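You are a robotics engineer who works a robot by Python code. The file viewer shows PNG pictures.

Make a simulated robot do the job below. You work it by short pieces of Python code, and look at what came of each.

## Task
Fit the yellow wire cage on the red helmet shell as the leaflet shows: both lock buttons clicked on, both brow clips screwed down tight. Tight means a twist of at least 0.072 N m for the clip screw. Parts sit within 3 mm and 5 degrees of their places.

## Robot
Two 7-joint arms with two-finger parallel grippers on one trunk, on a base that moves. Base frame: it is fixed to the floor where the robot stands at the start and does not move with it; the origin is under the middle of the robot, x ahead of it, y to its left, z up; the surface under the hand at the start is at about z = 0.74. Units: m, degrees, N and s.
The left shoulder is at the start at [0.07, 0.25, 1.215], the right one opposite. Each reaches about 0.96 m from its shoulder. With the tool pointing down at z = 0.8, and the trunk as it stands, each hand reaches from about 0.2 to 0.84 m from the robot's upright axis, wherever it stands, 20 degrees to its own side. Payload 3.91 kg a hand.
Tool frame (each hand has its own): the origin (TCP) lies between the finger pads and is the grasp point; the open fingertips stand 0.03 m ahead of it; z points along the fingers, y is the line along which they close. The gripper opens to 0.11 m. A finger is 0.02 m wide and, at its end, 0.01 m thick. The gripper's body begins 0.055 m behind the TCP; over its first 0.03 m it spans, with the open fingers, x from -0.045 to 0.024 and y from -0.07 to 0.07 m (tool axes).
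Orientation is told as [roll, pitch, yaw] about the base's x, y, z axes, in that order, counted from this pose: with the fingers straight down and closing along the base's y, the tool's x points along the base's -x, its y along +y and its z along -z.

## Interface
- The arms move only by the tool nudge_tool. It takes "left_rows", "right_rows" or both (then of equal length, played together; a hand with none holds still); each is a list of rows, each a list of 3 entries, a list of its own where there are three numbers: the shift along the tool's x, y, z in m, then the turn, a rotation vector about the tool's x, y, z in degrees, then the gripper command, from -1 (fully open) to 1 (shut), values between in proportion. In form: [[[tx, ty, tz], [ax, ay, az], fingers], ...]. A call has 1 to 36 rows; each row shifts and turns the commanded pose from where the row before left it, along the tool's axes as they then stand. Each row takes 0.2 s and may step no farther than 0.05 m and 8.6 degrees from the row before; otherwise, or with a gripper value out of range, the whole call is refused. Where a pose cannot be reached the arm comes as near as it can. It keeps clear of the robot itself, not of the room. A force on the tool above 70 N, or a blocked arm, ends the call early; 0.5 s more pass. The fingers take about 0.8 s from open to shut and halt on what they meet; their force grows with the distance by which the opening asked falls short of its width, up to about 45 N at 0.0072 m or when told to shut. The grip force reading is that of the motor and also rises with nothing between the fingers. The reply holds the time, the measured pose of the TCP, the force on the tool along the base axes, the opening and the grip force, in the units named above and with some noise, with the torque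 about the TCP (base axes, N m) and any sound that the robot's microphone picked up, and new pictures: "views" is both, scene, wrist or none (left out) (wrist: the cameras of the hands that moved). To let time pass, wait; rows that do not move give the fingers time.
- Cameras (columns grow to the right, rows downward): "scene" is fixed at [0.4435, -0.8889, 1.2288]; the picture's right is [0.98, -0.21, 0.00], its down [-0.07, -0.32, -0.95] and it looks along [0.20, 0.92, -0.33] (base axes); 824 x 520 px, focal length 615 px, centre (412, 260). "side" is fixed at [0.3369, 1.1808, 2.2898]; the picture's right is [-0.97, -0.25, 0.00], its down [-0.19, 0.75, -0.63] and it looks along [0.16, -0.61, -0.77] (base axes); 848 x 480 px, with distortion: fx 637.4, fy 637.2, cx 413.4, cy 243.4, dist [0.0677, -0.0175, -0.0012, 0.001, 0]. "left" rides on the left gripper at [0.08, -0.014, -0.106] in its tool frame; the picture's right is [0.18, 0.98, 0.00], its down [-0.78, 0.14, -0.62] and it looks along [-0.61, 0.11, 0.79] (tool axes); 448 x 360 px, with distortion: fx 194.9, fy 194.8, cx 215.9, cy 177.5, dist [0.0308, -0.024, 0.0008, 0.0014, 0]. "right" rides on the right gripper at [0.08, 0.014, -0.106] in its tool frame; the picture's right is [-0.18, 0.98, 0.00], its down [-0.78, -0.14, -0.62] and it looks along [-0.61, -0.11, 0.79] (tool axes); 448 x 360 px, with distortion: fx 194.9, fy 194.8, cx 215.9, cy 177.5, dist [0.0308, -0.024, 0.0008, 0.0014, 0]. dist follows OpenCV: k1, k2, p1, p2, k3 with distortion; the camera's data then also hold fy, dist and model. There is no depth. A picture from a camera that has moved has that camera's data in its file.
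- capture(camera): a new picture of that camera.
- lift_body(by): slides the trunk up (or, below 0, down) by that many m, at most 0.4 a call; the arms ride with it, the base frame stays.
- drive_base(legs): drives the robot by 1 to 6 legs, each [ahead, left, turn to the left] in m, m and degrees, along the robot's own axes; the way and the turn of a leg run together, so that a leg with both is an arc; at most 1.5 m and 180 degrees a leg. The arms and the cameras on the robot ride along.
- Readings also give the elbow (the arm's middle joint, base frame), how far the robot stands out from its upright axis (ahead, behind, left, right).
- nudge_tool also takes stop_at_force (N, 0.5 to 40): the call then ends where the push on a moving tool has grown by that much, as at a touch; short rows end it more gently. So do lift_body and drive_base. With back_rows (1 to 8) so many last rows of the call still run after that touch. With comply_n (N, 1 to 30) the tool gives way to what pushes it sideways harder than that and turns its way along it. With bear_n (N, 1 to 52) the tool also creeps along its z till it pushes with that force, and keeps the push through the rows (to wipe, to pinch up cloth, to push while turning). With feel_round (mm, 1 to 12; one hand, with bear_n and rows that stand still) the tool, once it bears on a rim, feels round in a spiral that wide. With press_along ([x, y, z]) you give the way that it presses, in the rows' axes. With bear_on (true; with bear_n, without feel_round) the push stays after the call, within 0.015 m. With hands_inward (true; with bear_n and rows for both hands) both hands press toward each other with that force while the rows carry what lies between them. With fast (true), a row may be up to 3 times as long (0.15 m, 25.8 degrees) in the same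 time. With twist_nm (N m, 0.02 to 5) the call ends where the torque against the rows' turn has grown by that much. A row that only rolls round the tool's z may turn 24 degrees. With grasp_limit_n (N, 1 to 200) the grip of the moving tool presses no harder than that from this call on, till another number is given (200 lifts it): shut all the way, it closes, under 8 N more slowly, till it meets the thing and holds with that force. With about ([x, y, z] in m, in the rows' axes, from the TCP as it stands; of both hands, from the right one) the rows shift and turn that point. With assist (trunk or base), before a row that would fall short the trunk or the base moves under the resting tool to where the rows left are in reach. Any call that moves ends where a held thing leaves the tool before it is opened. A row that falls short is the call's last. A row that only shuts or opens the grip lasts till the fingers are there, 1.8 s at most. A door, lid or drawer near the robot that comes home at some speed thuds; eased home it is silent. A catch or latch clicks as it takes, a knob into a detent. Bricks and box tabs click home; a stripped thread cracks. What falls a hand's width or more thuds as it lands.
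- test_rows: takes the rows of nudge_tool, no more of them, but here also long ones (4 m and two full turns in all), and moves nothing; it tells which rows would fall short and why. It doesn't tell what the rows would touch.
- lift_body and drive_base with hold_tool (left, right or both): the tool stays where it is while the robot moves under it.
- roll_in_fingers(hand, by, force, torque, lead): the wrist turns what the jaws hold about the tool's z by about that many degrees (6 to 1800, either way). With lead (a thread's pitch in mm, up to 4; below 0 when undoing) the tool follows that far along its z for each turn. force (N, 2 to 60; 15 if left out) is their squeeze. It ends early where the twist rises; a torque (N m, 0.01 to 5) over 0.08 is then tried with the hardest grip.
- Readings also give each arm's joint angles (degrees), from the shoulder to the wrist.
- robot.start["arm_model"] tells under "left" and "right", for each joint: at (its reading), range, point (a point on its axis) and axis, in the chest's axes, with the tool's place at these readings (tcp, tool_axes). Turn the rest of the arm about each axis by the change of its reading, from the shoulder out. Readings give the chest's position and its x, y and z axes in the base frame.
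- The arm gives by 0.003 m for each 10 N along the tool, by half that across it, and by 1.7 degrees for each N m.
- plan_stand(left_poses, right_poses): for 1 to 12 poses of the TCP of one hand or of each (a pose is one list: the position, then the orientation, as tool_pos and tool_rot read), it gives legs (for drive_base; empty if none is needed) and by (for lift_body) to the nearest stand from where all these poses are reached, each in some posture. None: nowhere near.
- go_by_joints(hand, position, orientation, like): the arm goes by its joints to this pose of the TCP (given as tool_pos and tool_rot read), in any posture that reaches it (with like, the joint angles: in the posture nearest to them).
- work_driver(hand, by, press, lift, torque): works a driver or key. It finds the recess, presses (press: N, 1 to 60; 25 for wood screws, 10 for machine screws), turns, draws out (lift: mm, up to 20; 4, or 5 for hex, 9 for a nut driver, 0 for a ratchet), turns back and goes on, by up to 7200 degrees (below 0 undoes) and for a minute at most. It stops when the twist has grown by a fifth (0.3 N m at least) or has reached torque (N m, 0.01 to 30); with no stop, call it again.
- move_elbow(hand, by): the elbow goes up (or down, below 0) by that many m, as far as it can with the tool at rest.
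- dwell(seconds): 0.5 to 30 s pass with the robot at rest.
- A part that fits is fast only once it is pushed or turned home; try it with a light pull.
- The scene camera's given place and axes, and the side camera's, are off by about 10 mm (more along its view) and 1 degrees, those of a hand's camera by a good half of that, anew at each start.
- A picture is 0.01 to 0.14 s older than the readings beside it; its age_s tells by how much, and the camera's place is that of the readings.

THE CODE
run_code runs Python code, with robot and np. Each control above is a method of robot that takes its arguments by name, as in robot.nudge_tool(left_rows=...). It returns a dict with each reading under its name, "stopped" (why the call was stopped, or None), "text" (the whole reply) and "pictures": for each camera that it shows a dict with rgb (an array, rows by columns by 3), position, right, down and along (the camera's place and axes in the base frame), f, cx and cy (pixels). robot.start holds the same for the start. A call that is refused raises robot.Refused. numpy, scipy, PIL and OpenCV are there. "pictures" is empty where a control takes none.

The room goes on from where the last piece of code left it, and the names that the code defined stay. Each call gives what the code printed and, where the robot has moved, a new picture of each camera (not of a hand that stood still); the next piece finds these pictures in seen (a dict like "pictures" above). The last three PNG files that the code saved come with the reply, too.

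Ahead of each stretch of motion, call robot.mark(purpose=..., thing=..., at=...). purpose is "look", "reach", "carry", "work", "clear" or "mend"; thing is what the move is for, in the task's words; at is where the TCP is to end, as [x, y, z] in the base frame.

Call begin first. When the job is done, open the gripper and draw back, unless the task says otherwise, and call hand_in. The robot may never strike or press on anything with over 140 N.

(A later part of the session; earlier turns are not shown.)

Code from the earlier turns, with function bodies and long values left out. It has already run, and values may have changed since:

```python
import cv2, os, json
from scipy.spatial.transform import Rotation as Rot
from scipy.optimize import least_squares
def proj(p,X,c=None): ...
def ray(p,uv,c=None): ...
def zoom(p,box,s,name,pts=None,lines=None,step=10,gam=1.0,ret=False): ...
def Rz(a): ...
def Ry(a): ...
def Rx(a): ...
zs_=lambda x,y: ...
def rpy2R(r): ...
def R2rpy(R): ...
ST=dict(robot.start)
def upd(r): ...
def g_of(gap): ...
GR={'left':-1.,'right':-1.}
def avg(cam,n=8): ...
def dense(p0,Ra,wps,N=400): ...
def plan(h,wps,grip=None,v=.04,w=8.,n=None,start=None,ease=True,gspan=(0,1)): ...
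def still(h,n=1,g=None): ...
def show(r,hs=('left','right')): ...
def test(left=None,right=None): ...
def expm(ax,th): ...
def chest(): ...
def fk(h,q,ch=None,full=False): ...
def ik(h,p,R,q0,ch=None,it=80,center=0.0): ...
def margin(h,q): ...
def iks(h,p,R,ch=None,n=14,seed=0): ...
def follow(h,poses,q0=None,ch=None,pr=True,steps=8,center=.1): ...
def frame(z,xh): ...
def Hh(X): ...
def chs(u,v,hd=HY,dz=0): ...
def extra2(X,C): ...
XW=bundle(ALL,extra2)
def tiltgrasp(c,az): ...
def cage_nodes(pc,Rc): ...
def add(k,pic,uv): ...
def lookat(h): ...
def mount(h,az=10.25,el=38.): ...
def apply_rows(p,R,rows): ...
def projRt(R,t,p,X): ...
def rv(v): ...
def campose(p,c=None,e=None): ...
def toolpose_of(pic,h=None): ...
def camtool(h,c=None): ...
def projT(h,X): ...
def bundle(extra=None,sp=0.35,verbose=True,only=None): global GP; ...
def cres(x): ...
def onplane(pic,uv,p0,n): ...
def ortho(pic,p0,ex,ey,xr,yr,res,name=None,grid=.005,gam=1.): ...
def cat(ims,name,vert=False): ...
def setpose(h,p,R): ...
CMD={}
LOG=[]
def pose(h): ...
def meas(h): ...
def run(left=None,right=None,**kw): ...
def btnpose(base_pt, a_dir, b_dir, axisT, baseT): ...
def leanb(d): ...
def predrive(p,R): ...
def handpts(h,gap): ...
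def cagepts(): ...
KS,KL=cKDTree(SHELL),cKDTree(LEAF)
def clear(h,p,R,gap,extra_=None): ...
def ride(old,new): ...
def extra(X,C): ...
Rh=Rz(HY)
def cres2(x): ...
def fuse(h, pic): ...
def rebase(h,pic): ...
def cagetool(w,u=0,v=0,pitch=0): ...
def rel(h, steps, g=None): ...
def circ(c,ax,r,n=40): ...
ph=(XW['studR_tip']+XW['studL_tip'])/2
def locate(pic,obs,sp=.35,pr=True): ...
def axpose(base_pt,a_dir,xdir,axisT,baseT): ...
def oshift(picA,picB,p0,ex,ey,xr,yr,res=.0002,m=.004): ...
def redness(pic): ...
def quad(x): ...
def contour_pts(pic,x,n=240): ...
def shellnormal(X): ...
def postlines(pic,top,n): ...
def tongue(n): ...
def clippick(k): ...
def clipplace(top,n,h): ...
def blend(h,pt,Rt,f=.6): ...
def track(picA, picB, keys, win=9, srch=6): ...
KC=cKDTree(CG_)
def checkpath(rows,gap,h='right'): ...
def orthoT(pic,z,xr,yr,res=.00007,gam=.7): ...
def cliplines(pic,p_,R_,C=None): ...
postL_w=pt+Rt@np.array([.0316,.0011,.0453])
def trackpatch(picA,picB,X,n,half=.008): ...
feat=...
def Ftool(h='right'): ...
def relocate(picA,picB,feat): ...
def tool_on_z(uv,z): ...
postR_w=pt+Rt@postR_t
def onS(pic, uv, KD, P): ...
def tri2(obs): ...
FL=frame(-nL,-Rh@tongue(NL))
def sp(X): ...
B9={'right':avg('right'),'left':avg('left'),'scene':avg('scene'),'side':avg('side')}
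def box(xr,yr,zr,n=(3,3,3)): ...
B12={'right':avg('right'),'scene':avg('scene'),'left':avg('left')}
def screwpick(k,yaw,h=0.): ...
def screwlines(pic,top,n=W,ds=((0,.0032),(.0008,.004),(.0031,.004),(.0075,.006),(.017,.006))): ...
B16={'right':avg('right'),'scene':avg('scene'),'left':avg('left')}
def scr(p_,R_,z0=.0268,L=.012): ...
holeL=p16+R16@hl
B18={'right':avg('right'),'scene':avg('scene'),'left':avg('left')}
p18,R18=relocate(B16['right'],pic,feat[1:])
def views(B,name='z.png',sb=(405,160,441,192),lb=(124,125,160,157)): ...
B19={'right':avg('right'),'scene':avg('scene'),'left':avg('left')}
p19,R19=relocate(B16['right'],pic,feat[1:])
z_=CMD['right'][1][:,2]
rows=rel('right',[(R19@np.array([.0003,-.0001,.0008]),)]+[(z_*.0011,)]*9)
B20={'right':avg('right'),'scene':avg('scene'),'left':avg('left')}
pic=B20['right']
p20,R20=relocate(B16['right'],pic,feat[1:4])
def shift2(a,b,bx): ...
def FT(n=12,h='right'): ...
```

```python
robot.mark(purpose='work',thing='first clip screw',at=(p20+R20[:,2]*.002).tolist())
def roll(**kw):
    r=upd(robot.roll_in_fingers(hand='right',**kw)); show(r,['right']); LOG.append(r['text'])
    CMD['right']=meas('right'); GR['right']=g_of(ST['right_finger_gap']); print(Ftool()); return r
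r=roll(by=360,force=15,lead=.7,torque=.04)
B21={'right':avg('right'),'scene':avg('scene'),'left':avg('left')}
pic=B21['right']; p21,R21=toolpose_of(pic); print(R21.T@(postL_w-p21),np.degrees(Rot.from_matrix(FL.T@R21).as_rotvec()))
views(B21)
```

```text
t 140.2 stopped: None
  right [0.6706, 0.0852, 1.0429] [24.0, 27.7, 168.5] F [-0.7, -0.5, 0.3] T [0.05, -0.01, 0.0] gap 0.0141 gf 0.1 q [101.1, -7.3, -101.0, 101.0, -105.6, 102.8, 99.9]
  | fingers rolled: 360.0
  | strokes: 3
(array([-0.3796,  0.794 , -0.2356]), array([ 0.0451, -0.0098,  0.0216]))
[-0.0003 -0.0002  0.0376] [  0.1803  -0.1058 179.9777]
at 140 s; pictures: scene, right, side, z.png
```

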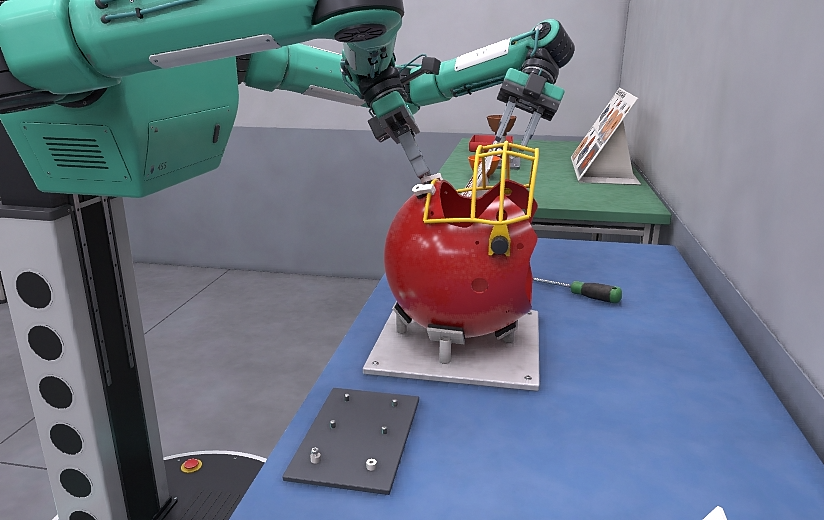

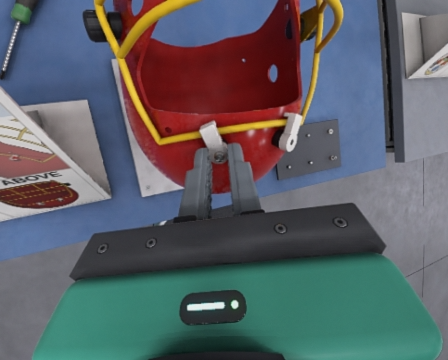

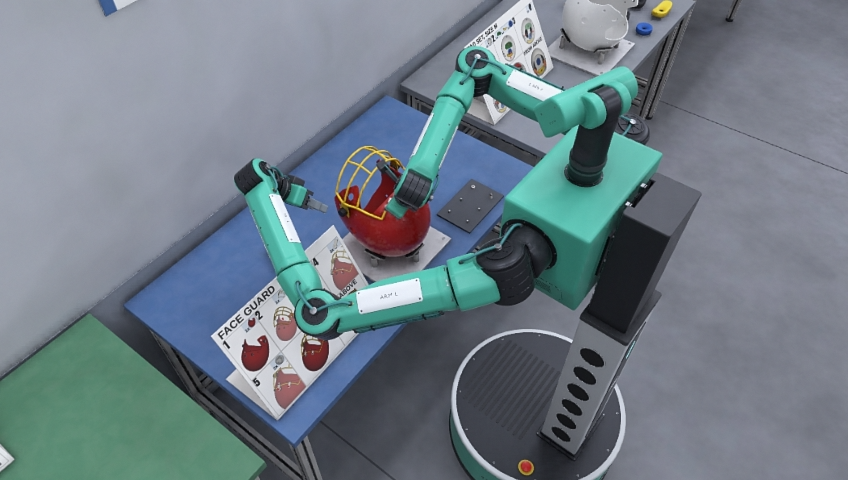

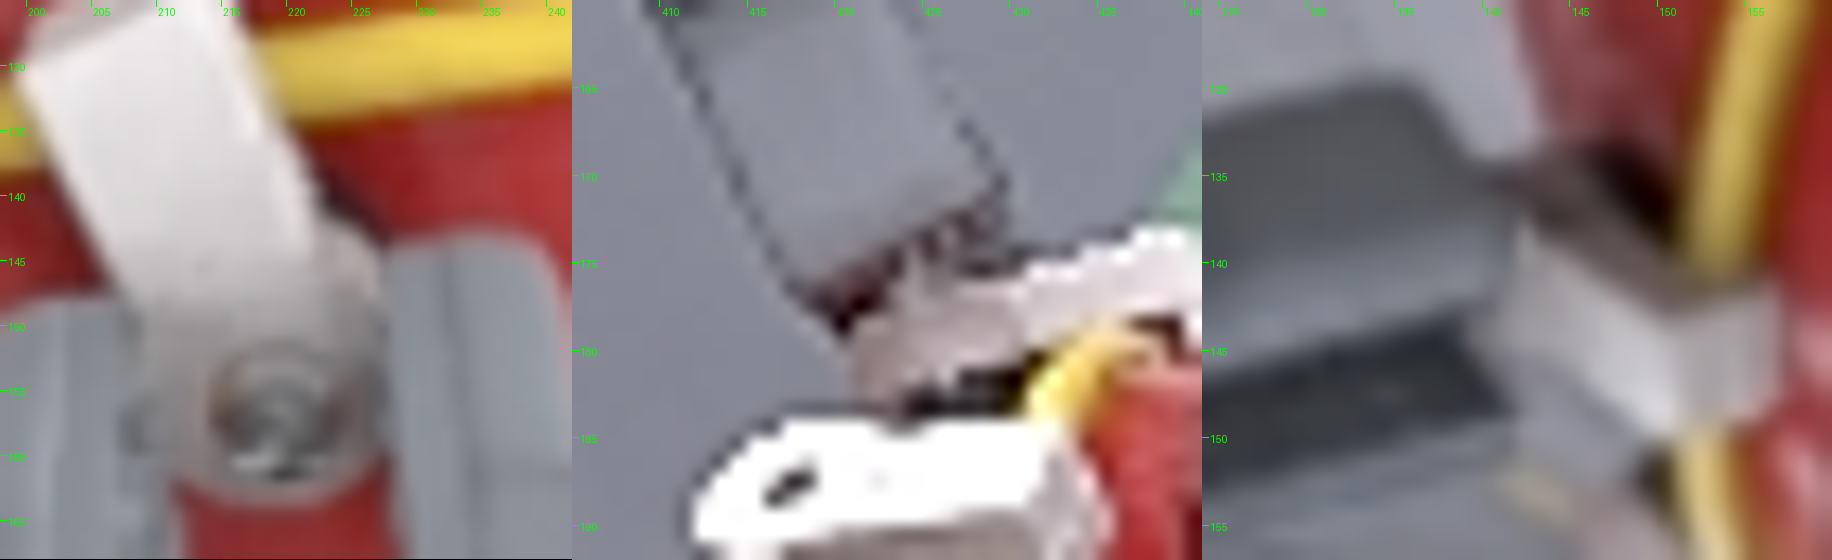

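```python
robot.mark(purpose='work',thing='first clip screw',at=(p21+R21[:,2]*.002).tolist())
r=roll(by=1080,force=12,lead=.7,torque=.03)
B22={'right':avg('right'),'scene':avg('scene'),'left':avg('left')}
pic=B22['right']; p22,R22=toolpose_of(pic); print(R22.T@(postL_w-p22),np.degrees(Rot.from_matrix(FL.T@R22).as_rotvec()))
views(B22)
zoom(pic,(170,105,270,190),10,'z2.png',gam=.8)
```

```text
t 205.8 stopped: the twist at the wrist rose to the torque asked for
  right [0.6714, 0.0819, 1.0427] [34.0, -11.3, -127.7] F [-0.1, 0.4, -1.1] T [-0.01, -0.03, 0.02] gap 0.0149 gf 0.0 q [105.9, -7.7, -105.0, 101.7, -102.0, 96.7, 28.2]
  | fingers rolled: 1031.0
  | strokes: 8
  | stopped: the twist at the wrist rose to the torque asked for
(array([ 0.4659, -0.8436,  0.6718]), array([-0.0332,  0.0163, -0.0056]))
[ 0.0011 -0.0012  0.0343] [ -0.6409   0.6306 107.0467]
at 206 s; pictures: scene, right, side, z.png, z2.png
```

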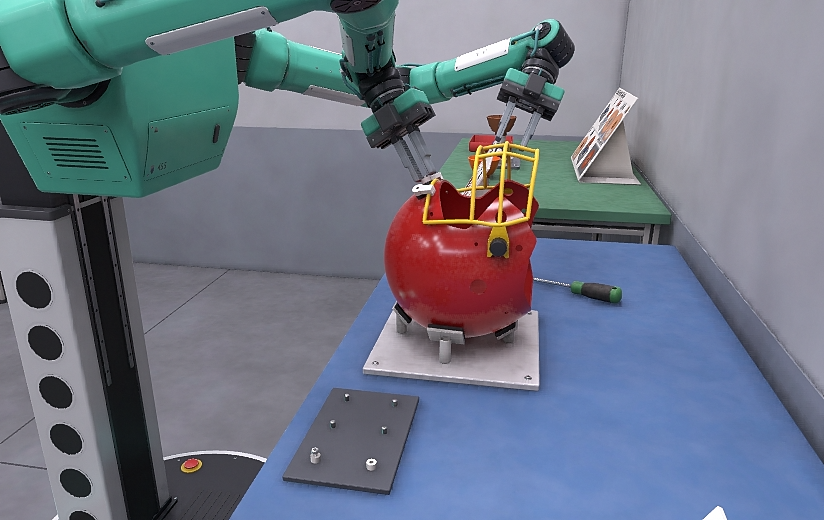

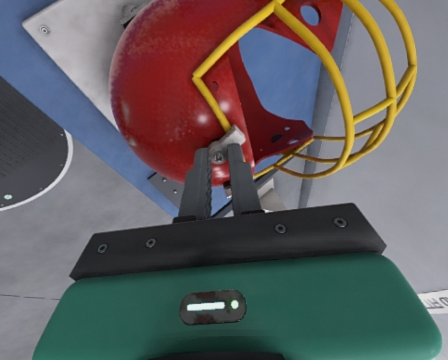

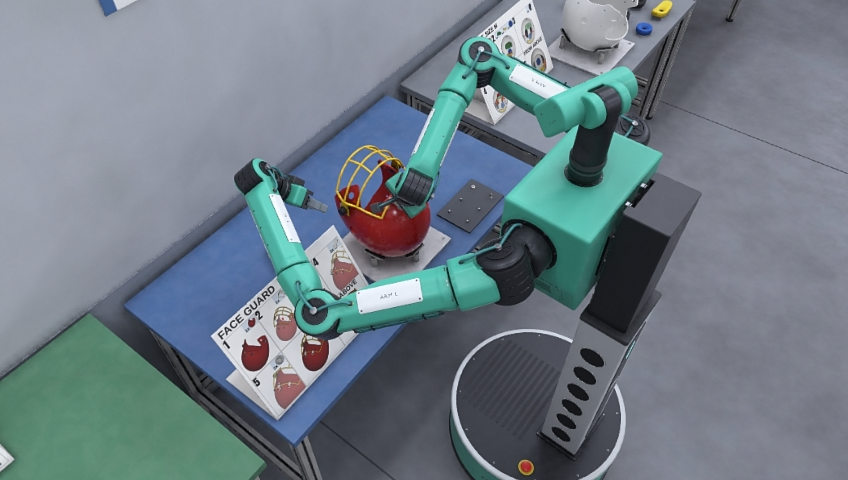

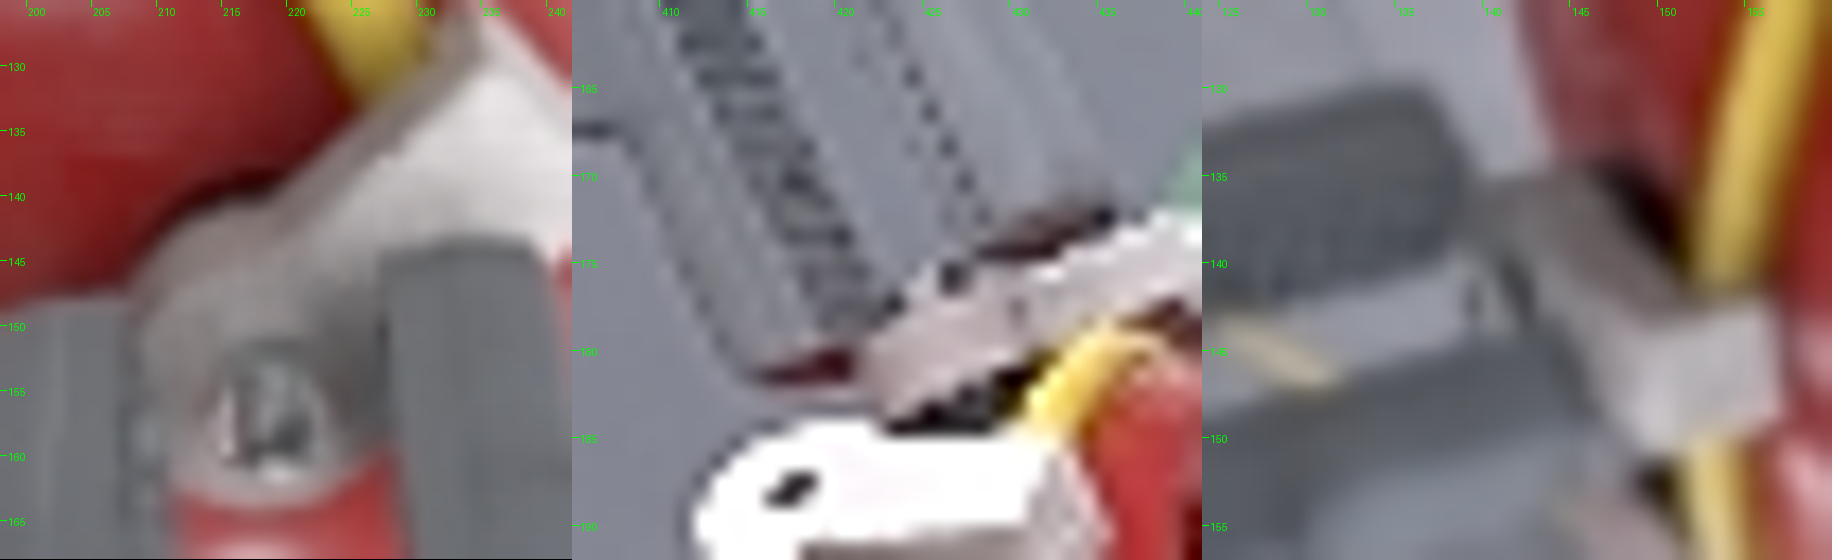

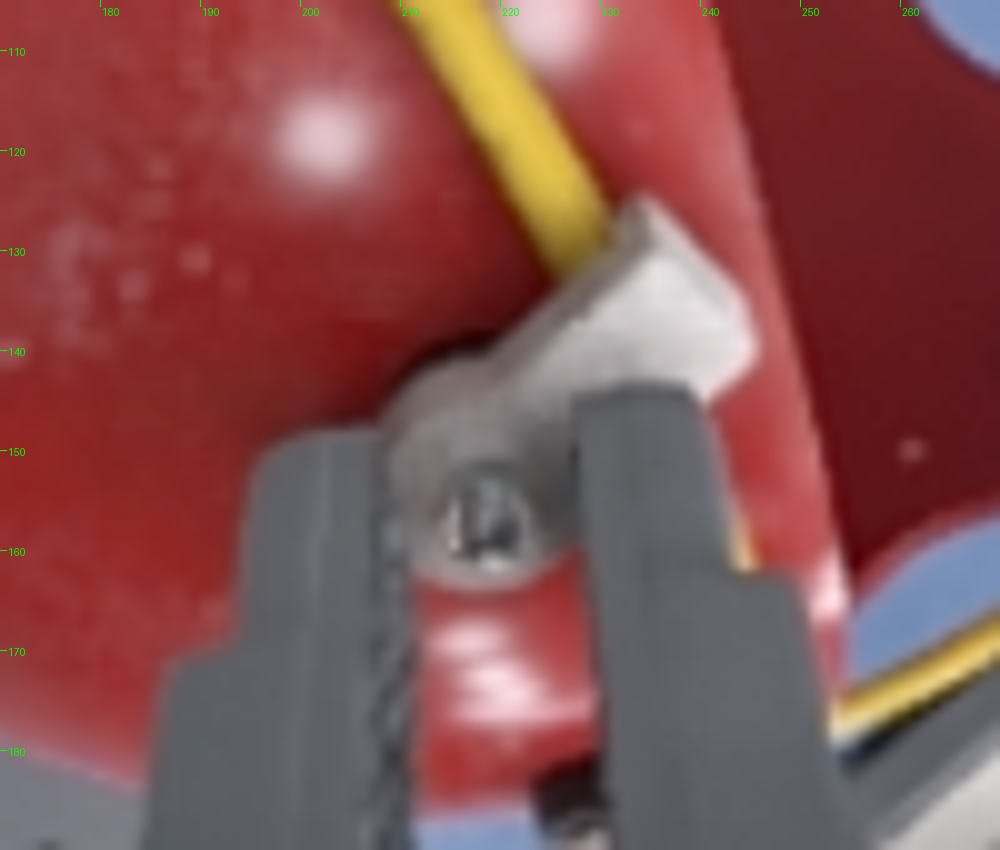

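```python
B22['side']=avg('side')
print([k_ for k_ in XW])
CN_=[k_ for k_ in XW if np.linalg.norm(XW[k_]-ph)<.2]
for k_ in CN_: print(k_,Hh(XW[k_]).round(3))
zoom(B22['scene'],(370,120,560,350),4,'z.png',step=20)
cat([zoom(B['side'],(325,135,440,265),7,None,step=20,ret=True) for B in (B9,B22)],'z2.png')
cat([zoom(B['left'],(100,0,330,230),4,None,step=20,ret=True) for B in (B12,B22)],'z3.png')
```

```text
['tray_far_right', 'tray_far_left', 'tray_near_left', 'tray_near_right', 'plate_nl', 'plate_fl', 'pscrew_nl', 'pscrew_fl', 'clipA_hole', 'clipB_hole', 'screwA', 'screwB', 'pinA', 'postR', 'postL', 'studR_tip', 'studL_tip', 'cage0_cornerL', 'cage0_T1L', 'cage0_T2L', 'cage0_V3L', 'cage0_V2L', 'cage0_V2R', 'cage0_F1R', 'cage0_F2R', 'cage0_T3R', 'btnA_top', 'btnB_top', 'cage0_V1L', 'cage0_V1R', 'cage0_V3R', 'cage0_T3L', 'plate_bl', 'pscrew_bl', 'pscrew_br', 'Lhole', 'holeL2', 'holeL1', 'holeL3', 'pinB', 'pinCA', 'pinCB']
postR [-0.131 -0.033  0.052]
postL [-0.131  0.033  0.052]
studR_tip [-0.   -0.12  0.  ]
studL_tip [-0.     0.119  0.   ]
Lhole [0.006 0.144 0.024]
holeL2 [-0.105  0.071  0.028]
holeL1 [-0.034  0.099 -0.004]
holeL3 [ 0.016  0.079 -0.122]
at 206 s; pictures: z.png, z2.png, z3.png
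```

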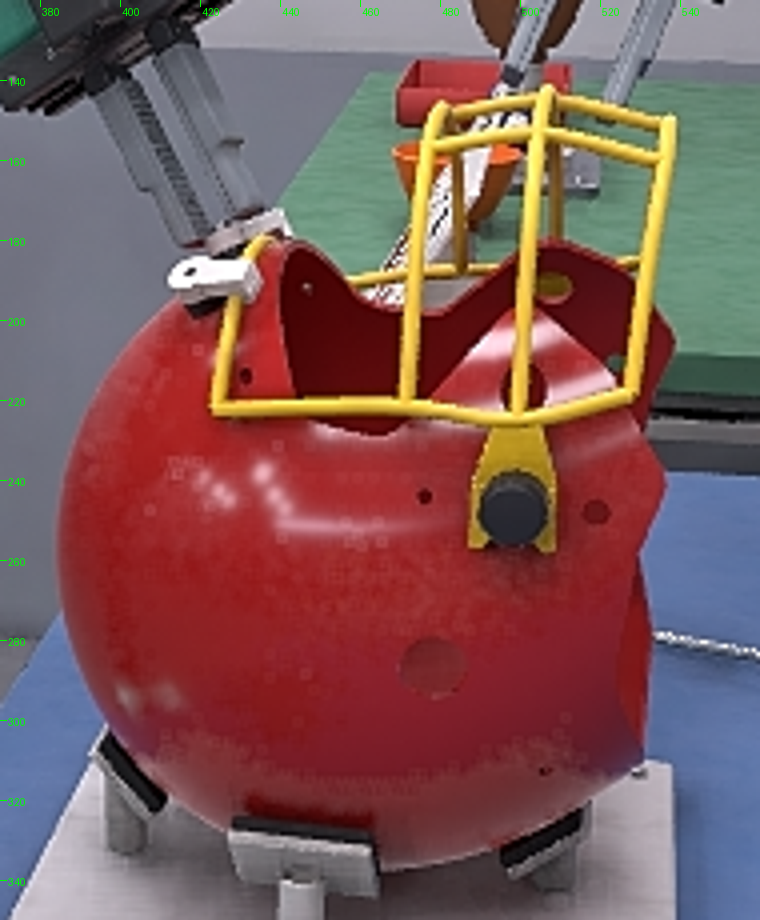

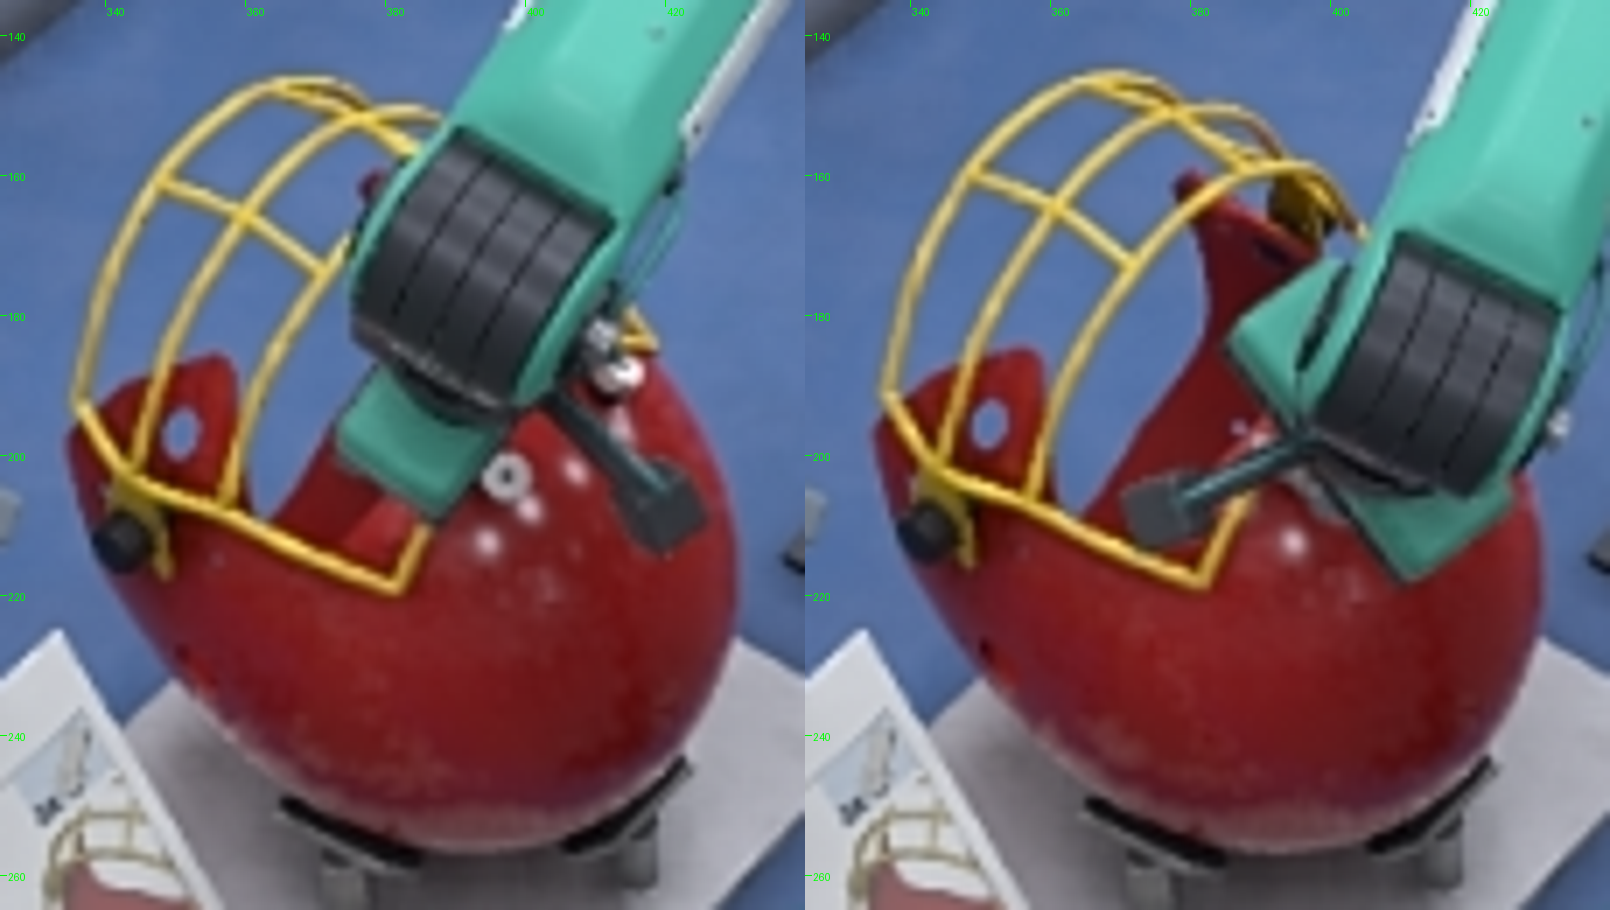

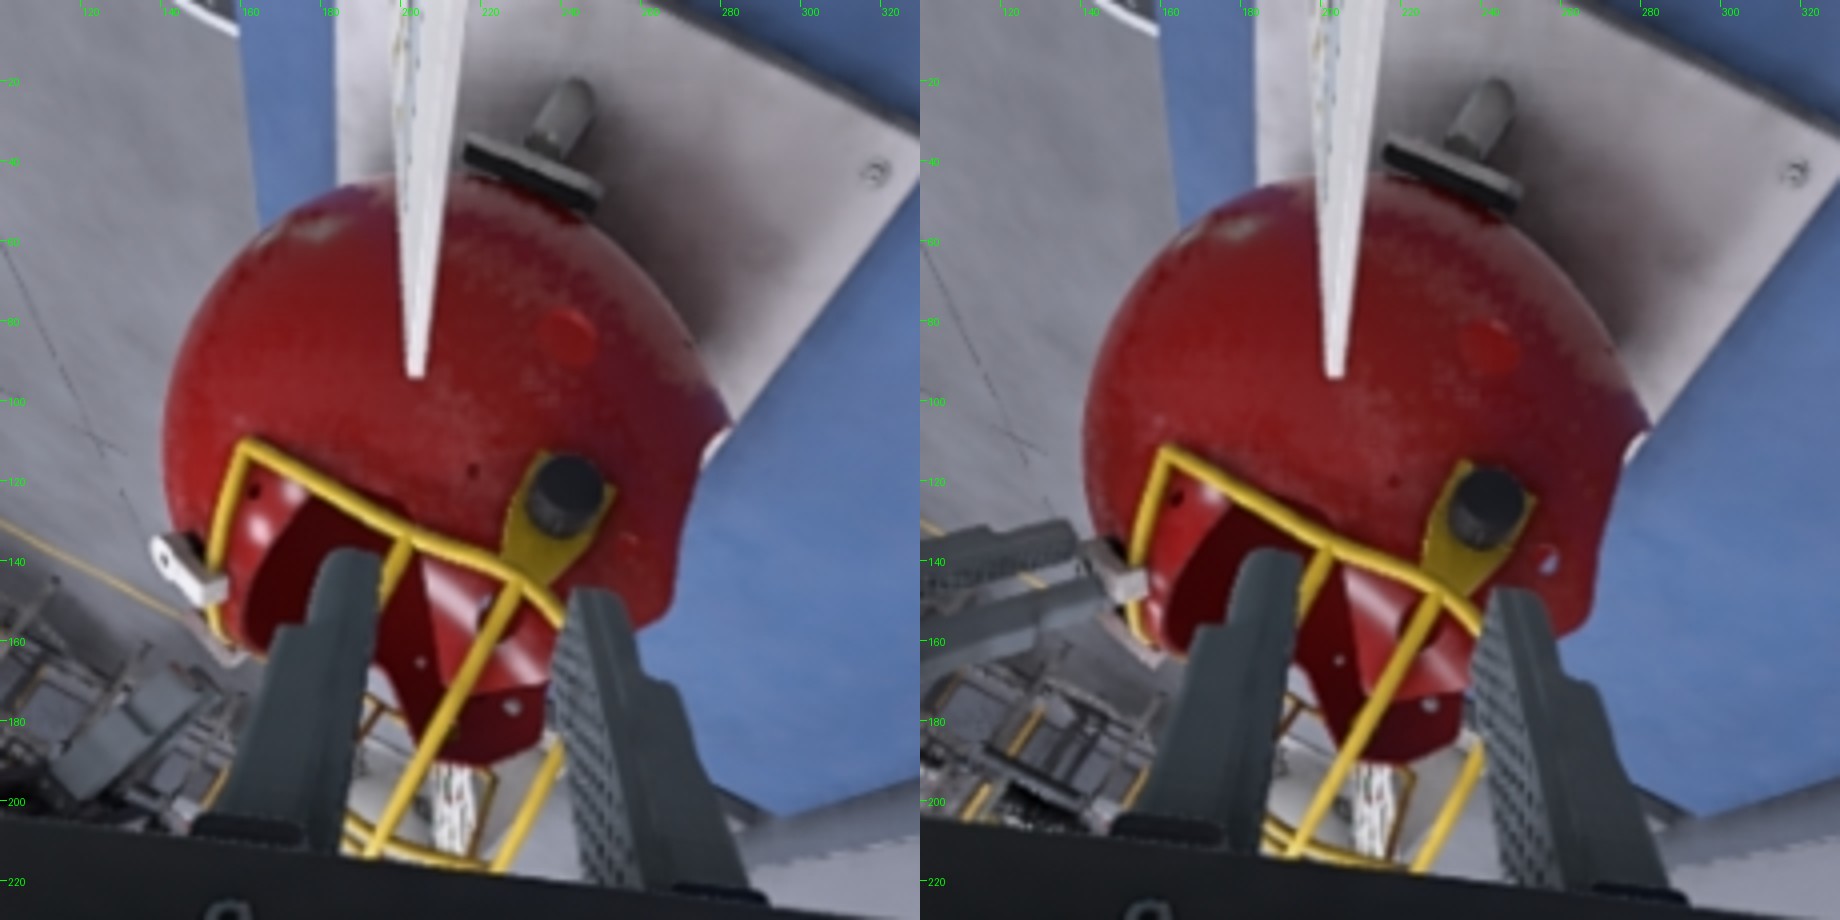

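```python
def hitmodel(pic,uv):
    o,d_=ray(pic,np.array(uv,float)-.5); t0=(ph-o)@d_; t_=np.linspace(t0-.22,t0+.2,1400); Q=o+t_[:,None]*d_
    dd=np.minimum(KS.query(Q)[0]-.002,KC.query(Q)[0]); i=np.argmax(dd<.003) if (dd<.003).any() else np.argmin(dd); return Q[i]
REF={'scene':B12['scene'],'side':B9['side'],'left':B12['left']}
HF={'scene':[(499.5,245,11),(425,220,7),(472.5,219,7),(480,146,7),(506,143,7),(536.5,150,7),(528,217,6)],
    'side':[(342,212,7),(381,218,6),(348,161,6),(360,165,5),(336.5,193,5),(357,207,5),(364,147,6)],
    'left':[(241,123,13),(161,112,8),(202,135,7),(218,117.5,4),(229,146,7)]}
HX={c_:[hitmodel(REF[c_],f_[:2]) for f_ in HF[c_]] for c_ in HF}
print({c_:[Hh(x_).round(3).tolist() for x_ in HX[c_]] for c_ in HX})
def helmove(B,pr=True):
    ob=[]
    for c_ in HF:
        if c_ not in B: continue
        for (u_,v_,h_),X_ in zip(HF[c_],HX[c_]):
            bx=(int(u_-h_),int(v_-h_),int(u_+h_),int(v_+h_)); A_=REF[c_]['rgb'][bx[1]:bx[3],bx[0]:bx[2]]; m_=7
            S_=B[c_]['rgb'][bx[1]-m_:bx[3]+m_,bx[0]-m_:bx[2]+m_]
            up=lambda I: cv2.resize(I,None,fx=8,fy=8,interpolation=cv2.INTER_CUBIC)
            M=cv2.matchTemplate(up(S_),up(A_),cv2.TM_CCOEFF_NORMED); _,sc_,_,l_=cv2.minMaxLoc(M)
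            if sc_>.85: ob.append((c_,X_,np.array(l_)/8-m_))
    cen=ph+Rh@np.array([-.05,0,-.04])
    def f(x): return np.concatenate([np.concatenate([proj(REF[c_],cen+rv(x[:3])@(X_-cen)+x[3:])-proj(REF[c_],X_)-s_ for c_,X_,s_ in ob])/.2,x[3:]/.002])
    s=least_squares(f,np.zeros(6),x_scale=.001,loss='soft_l1'); x=s.x
    if pr: print(len(ob),'feats; rot(helmet axes)',np.degrees(Rh.T@x[:3]).round(2),'shift',(Rh.T@x[3:]*1e3).round(1),'rms',(np.sqrt(np.mean(s.fun[:-3]**2))*.2).round(2))
    dR=rv(x[:3]); return dR,(lambda X_: cen+dR@(X_-cen)+x[3:])
helmove(B20); helmove(B21); dR,mv=helmove(B22)
print((mv(postL_w)-postL_w)*1e3,(mv(postR_w)-postR_w)*1e3)
FL2=dR@FL; pL2=mv(postL_w)
print(R22.T@(pL2-p22),np.degrees(Rot.from_matrix(FL2.T@R22).as_rotvec()))
pic=B22['right']
hd=tool_on_z((218.6,157.2),.0268); print('head',hd)
ctop=p22+R22@(hd+[0,0,.0043]); print(FL2.T@(ctop-pL2))
Rc_=FL2@rv(np.radians([0,0,-20]))
cat([zoom(pic,(195,115,255,175),11,None,gam=.7,ret=True,lines=cliplines(pic,ctop,Rc_,np.zeros(3))),zoom(B22['left'],(130,125,165,160),18,None,gam=.7,ret=True,lines=cliplines(B22['left'],ctop,Rc_,np.zeros(3))),zoom(B22['scene'],(412,162,447,197),18,None,gam=.7,ret=True,lines=cliplines(B22['scene'],ctop,Rc_,np.zeros(3)))],'z.png')
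```

```text
{'scene': [[-0.002, -0.103, -0.006], [-0.113, -0.083, 0.019], [-0.043, -0.089, 0.027], [-0.043, -0.001, 0.117], [-0.005, 0.034, 0.118], [0.042, 0.032, 0.109], [0.036, -0.104, 0.038]], 'side': [[0.009, 0.111, -0.011], [-0.113, 0.083, 0.024], [0.04, 0.035, 0.109], [-0.003, 0.033, 0.118], [0.03, 0.102, 0.046], [-0.043, 0.101, 0.037], [0.041, -0.034, 0.11]], 'left': [[-0.001, 0.104, -0.011], [-0.111, 0.083, 0.02], [-0.039, 0.104, 0.034], [-0.034, 0.096, -0.007], [-0.001, 0.101, 0.028]]}
11 feats; rot(helmet axes) [-0.07  0.02  0.11] shift [-0.2  0.   0.1] rms 0.07
11 feats; rot(helmet axes) [ 0.02 -0.05 -0.01] shift [-0.1 -0.5  0.1] rms 0.17
18 feats; rot(helmet axes) [ 1.04  0.01 -0.88] shift [ 0.  -1.1 -0.1] rms 0.2
[-0.0785 -1.6598  0.5775] [-1.0353 -1.2506 -0.6449]
[-0.0003 -0.0003  0.0346] [ -0.5997  -0.0496 105.8155]
head [ 0.0008 -0.0006  0.0268]
[ 0.0001  0.0011 -0.0035]
at 206 s; pictures: z.png
```

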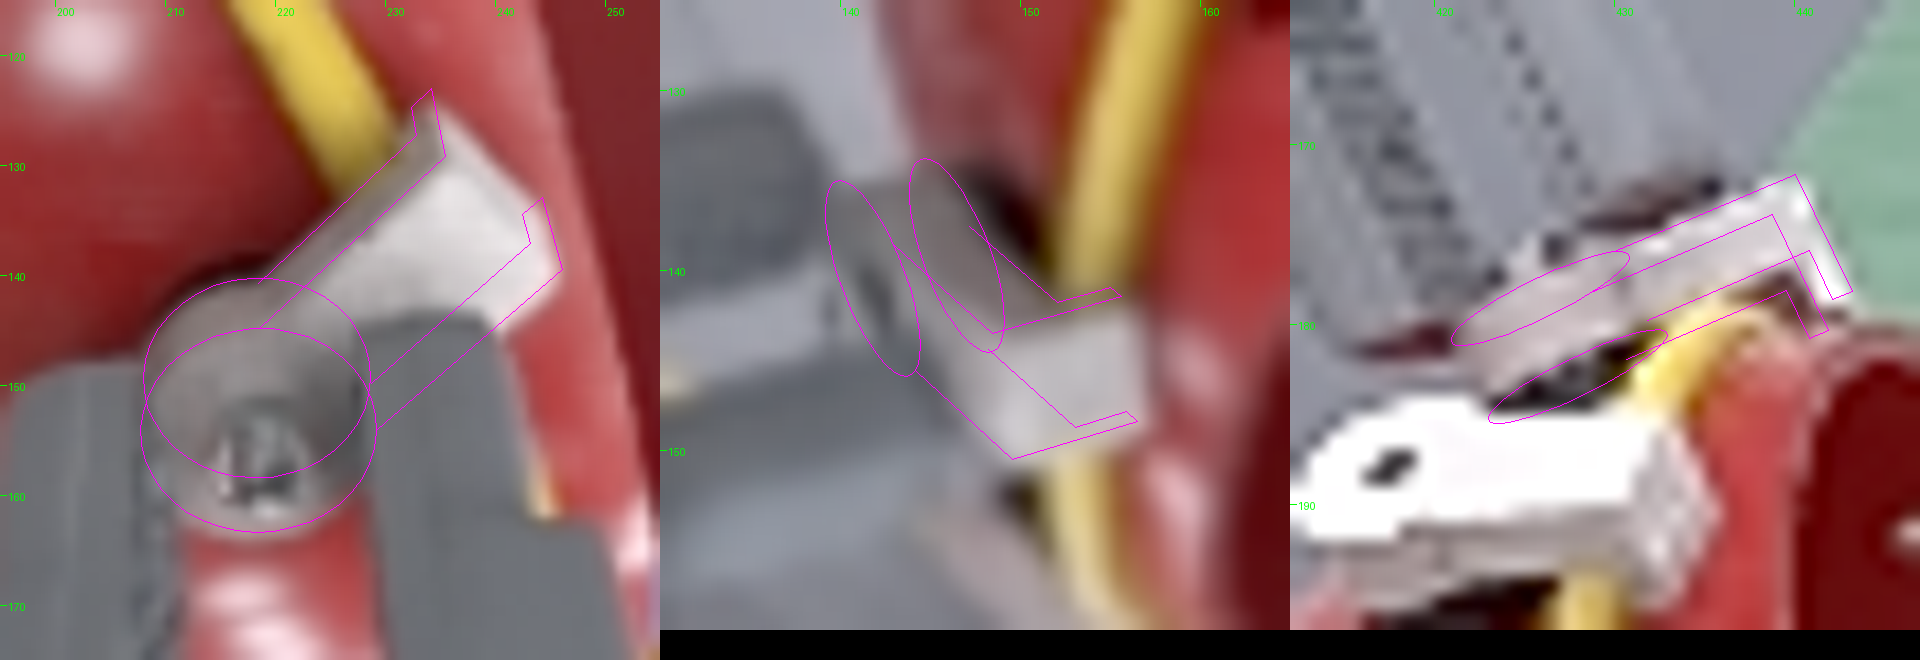

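```python
Rg_=FL2@rv(np.radians([0,0,160]))
pg_=ctop-Rg_@np.array([-.0190,0,.0257])
CMD['right']=((p22+meas('right')[0])/2,meas('right')[1])
pc,Rc=CMD['right']; n2=-FL2[:,2]
Rm=rv(Rot.from_matrix(Rg_@Rc.T).as_rotvec()*.5)@Rc
wps=[(pc+n2*.003,Rm),(pc+n2*.003+Rg_[:,0]*.004,Rg_),(pg_+n2*.006,Rg_),(pg_,Rg_)]
rows=plan('right',wps,grip=g_of(.024),v=.008,w=8.3,gspan=(0,.3))
print(len(rows)); test(right=rows)
P=np.array([apply_rows(pc,Rc,rows[:i+1])[0] for i in range(len(rows))]); print(((P-ctop)@Rg_*1e3).round(1))
checkpath(rows,.024)
```

```text
11
every row is in reach
[[  0.3   1.6 -31.7]
 [  0.2   1.6 -32.6]
 [  0.3   1.6 -33.5]
 [  0.4   1.6 -34.1]
 [  0.8   1.7 -34.4]
 [  1.6   1.7 -34.4]
 [  3.2   1.7 -34.2]
 [  8.1   1.2 -33.7]
 [ 15.7   0.3 -32.5]
 [ 19.5  -0.  -29.1]
 [ 19.   -0.  -25.7]]
[[0.012 0.013 0.014 0.015 0.015 0.015 0.015 0.015 0.014 0.011 0.008]
 [0.016 0.017 0.018 0.019 0.02  0.02  0.019 0.018 0.017 0.014 0.011]
 [1.004 1.005 1.006 1.006 1.006 1.006 1.007 1.008 1.009 1.007 1.004]]
at 206 s; pictures: scene, side
```

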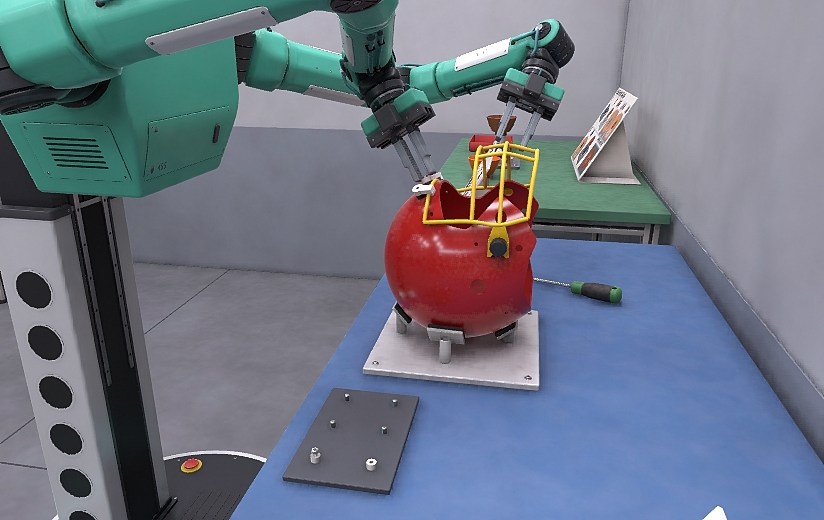

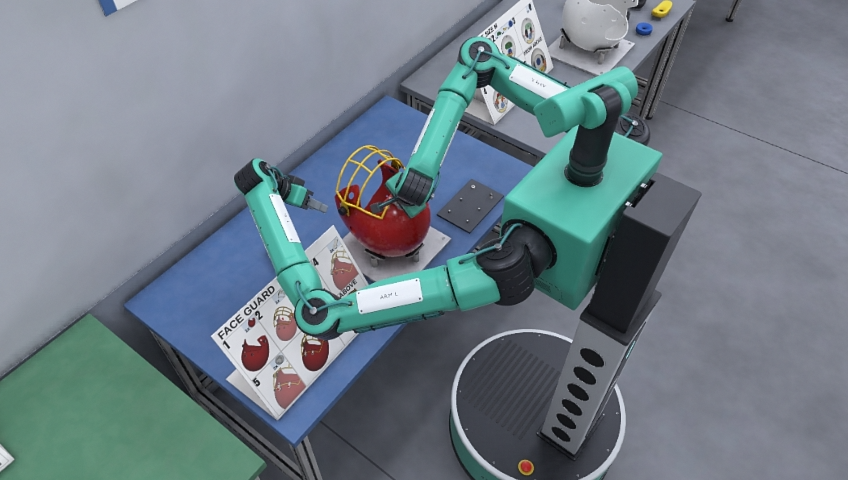

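```python
robot.mark(purpose='reach',thing='left brow clip',at=pg_.tolist())
r=run(right=rows,stop_at_force=6)
B23={'right':avg('right'),'scene':avg('scene'),'left':avg('left')}
pic=B23['right']; p23,R23=toolpose_of(pic); print(R23.T@(ctop-p23),np.degrees(Rot.from_matrix(FL2.T@R23).as_rotvec()))
def cl180(pic,p_,R_,C): return cliplines(pic,p_+R_@C,R_@rv(np.radians([0,0,180])),np.zeros(3))
zoom(pic,(185,130,260,195),13,'z.png',gam=.7,lines=cl180(pic,p23,R23,np.array([-.019,0,.0257])))
views(B23,'z2.png',sb=(412,160,448,192))
```

```text
t 208.7 stopped: None
  right [0.69, 0.0832, 1.0429] [30.9, 18.8, -173.3] F [0.3, 0.1, -1.2] T [0.04, 0.03, 0.03] gap 0.0234 gf 0.0 q [104.6, -8.4, -104.7, 97.7, -102.9, 97.2, 79.4]
  | right joints allow a turn about the tool's z of: [100.0, -250.0]
   right meas-cmd mm [-0.2  0.   0. ] deg [-0.34 -0.02  0.01]
[-0.0187  0.0023  0.0266] [ -0.1194  -0.394  159.955 ]
at 209 s; pictures: scene, right, side, z.png, z2.png
```

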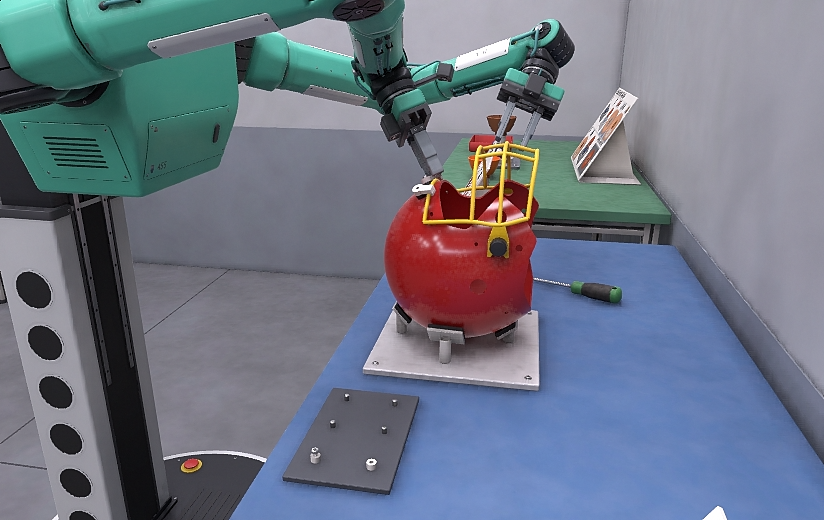

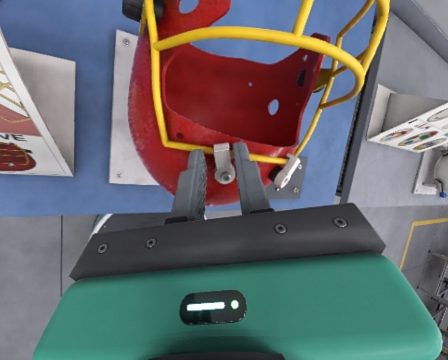

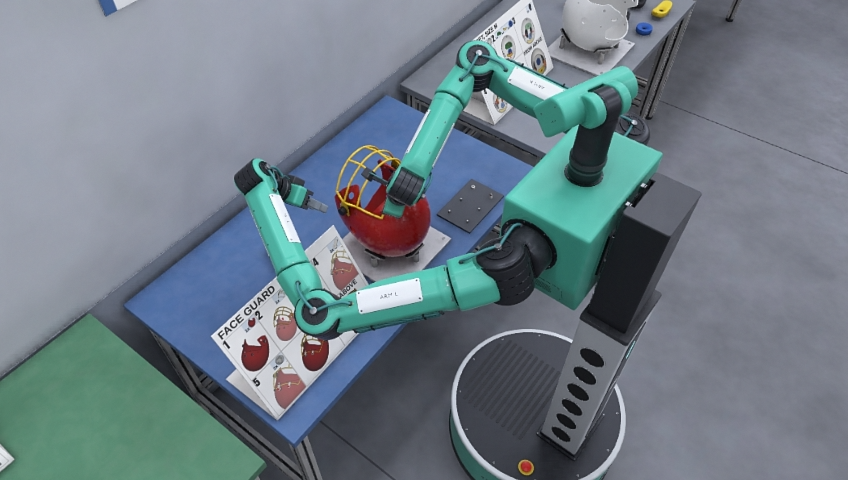

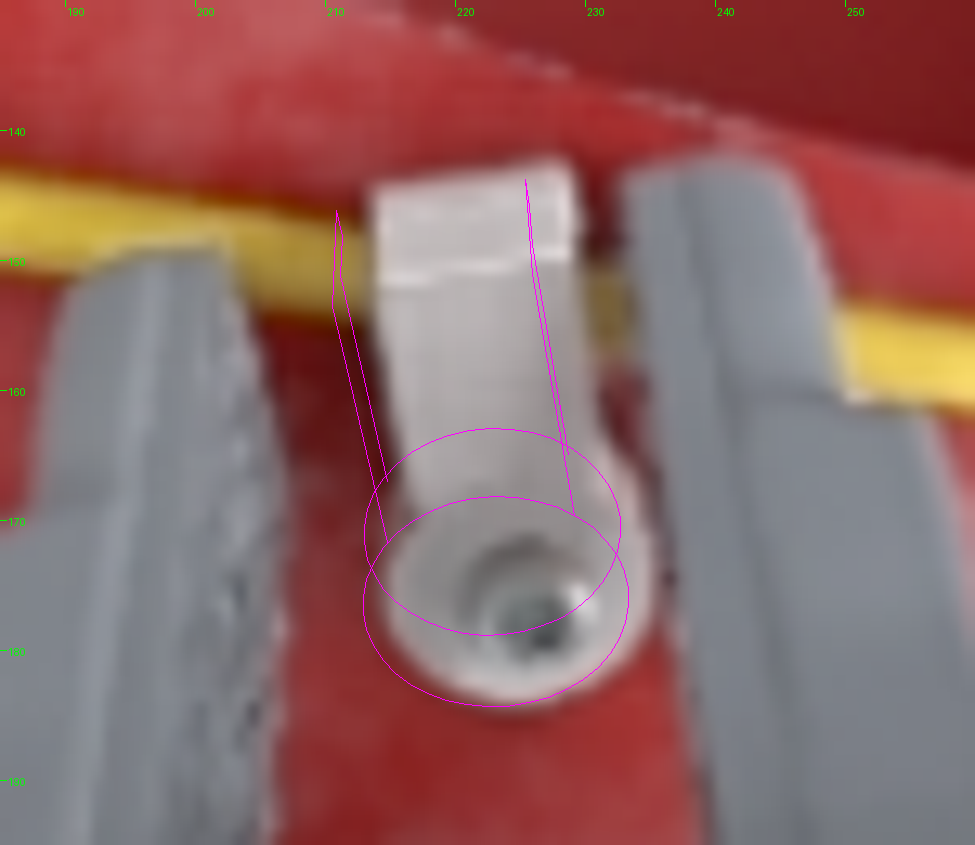

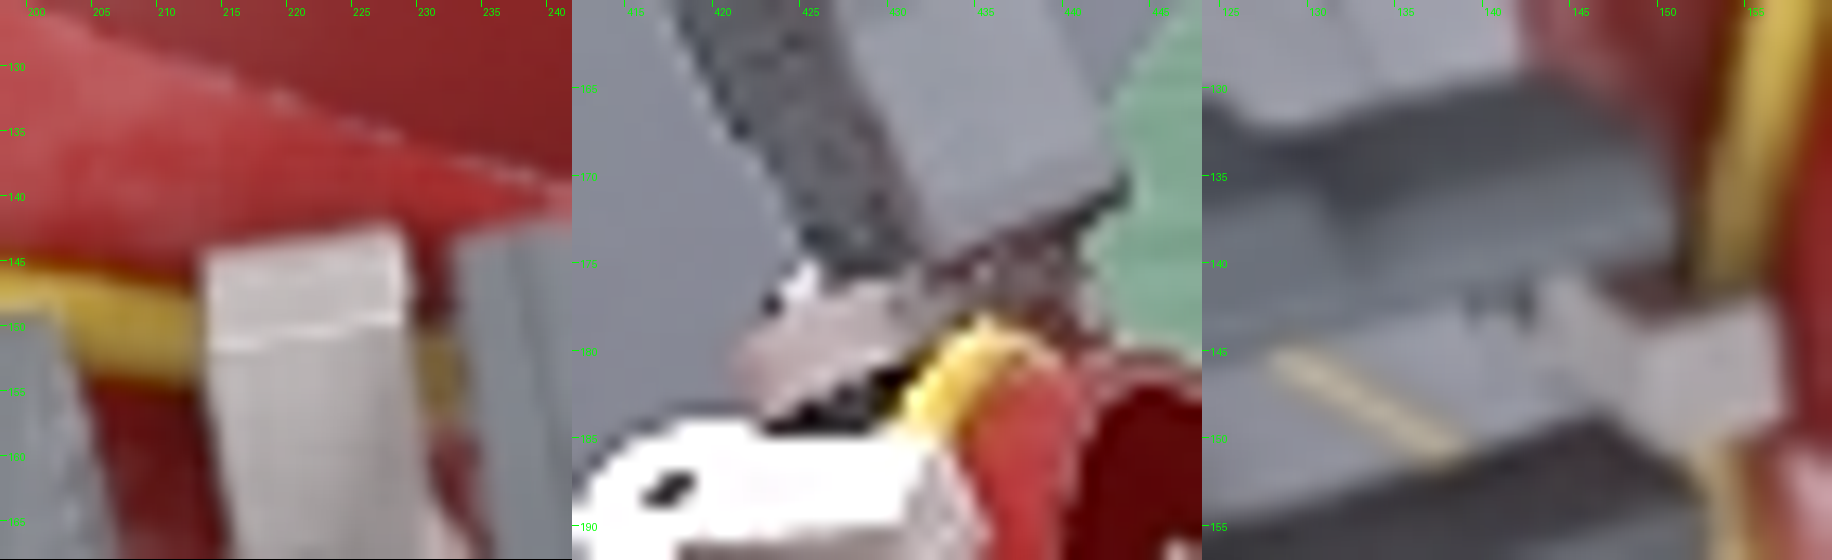

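```python
hd=tool_on_z((226,177.3),.0223); print('head',hd,'tongue end',tool_on_z((221.3,150.9),.0266),'eye',tool_on_z((225.2,176),.0266))
pc,Rc=CMD['right']
d=R23@np.array([0,.0023,.0008])
rows=rel('right',[(d,np.degrees(0)+Rc[:,2]*1.8)],g_of(.019))+still('right',1,g_of(.017))
r=run(right=rows)
pic=avg('right'); p24,R24=toolpose_of(pic)
zoom(pic,(195,135,250,190),16,'z.png',gam=.7,step=5,lines=cl180(pic,p24,R24,np.array([-.019,0,.0257])))
B24={'right':pic}
```

```text
head [-0.0176  0.0026  0.0223] tongue end [0.0063 0.0025 0.0266] eye [-0.0194  0.0018  0.0266]
t 209.5 stopped: None
  right [0.6905, 0.0818, 1.0422] [30.3, 19.6, -175.2] F [-0.7, 0.3, -0.5] T [0.02, 0.01, 0.01] gap 0.0164 gf 0.0 q [104.5, -8.1, -104.6, 97.8, -102.9, 97.4, 81.1]
  | right joints allow a turn about the tool's z of: [100.0, -250.0]
   right meas-cmd mm [ 0.2  1.  -1.1] deg [-0.29  0.11 -0.23]
at 209 s; pictures: scene, right, side, z.png
```

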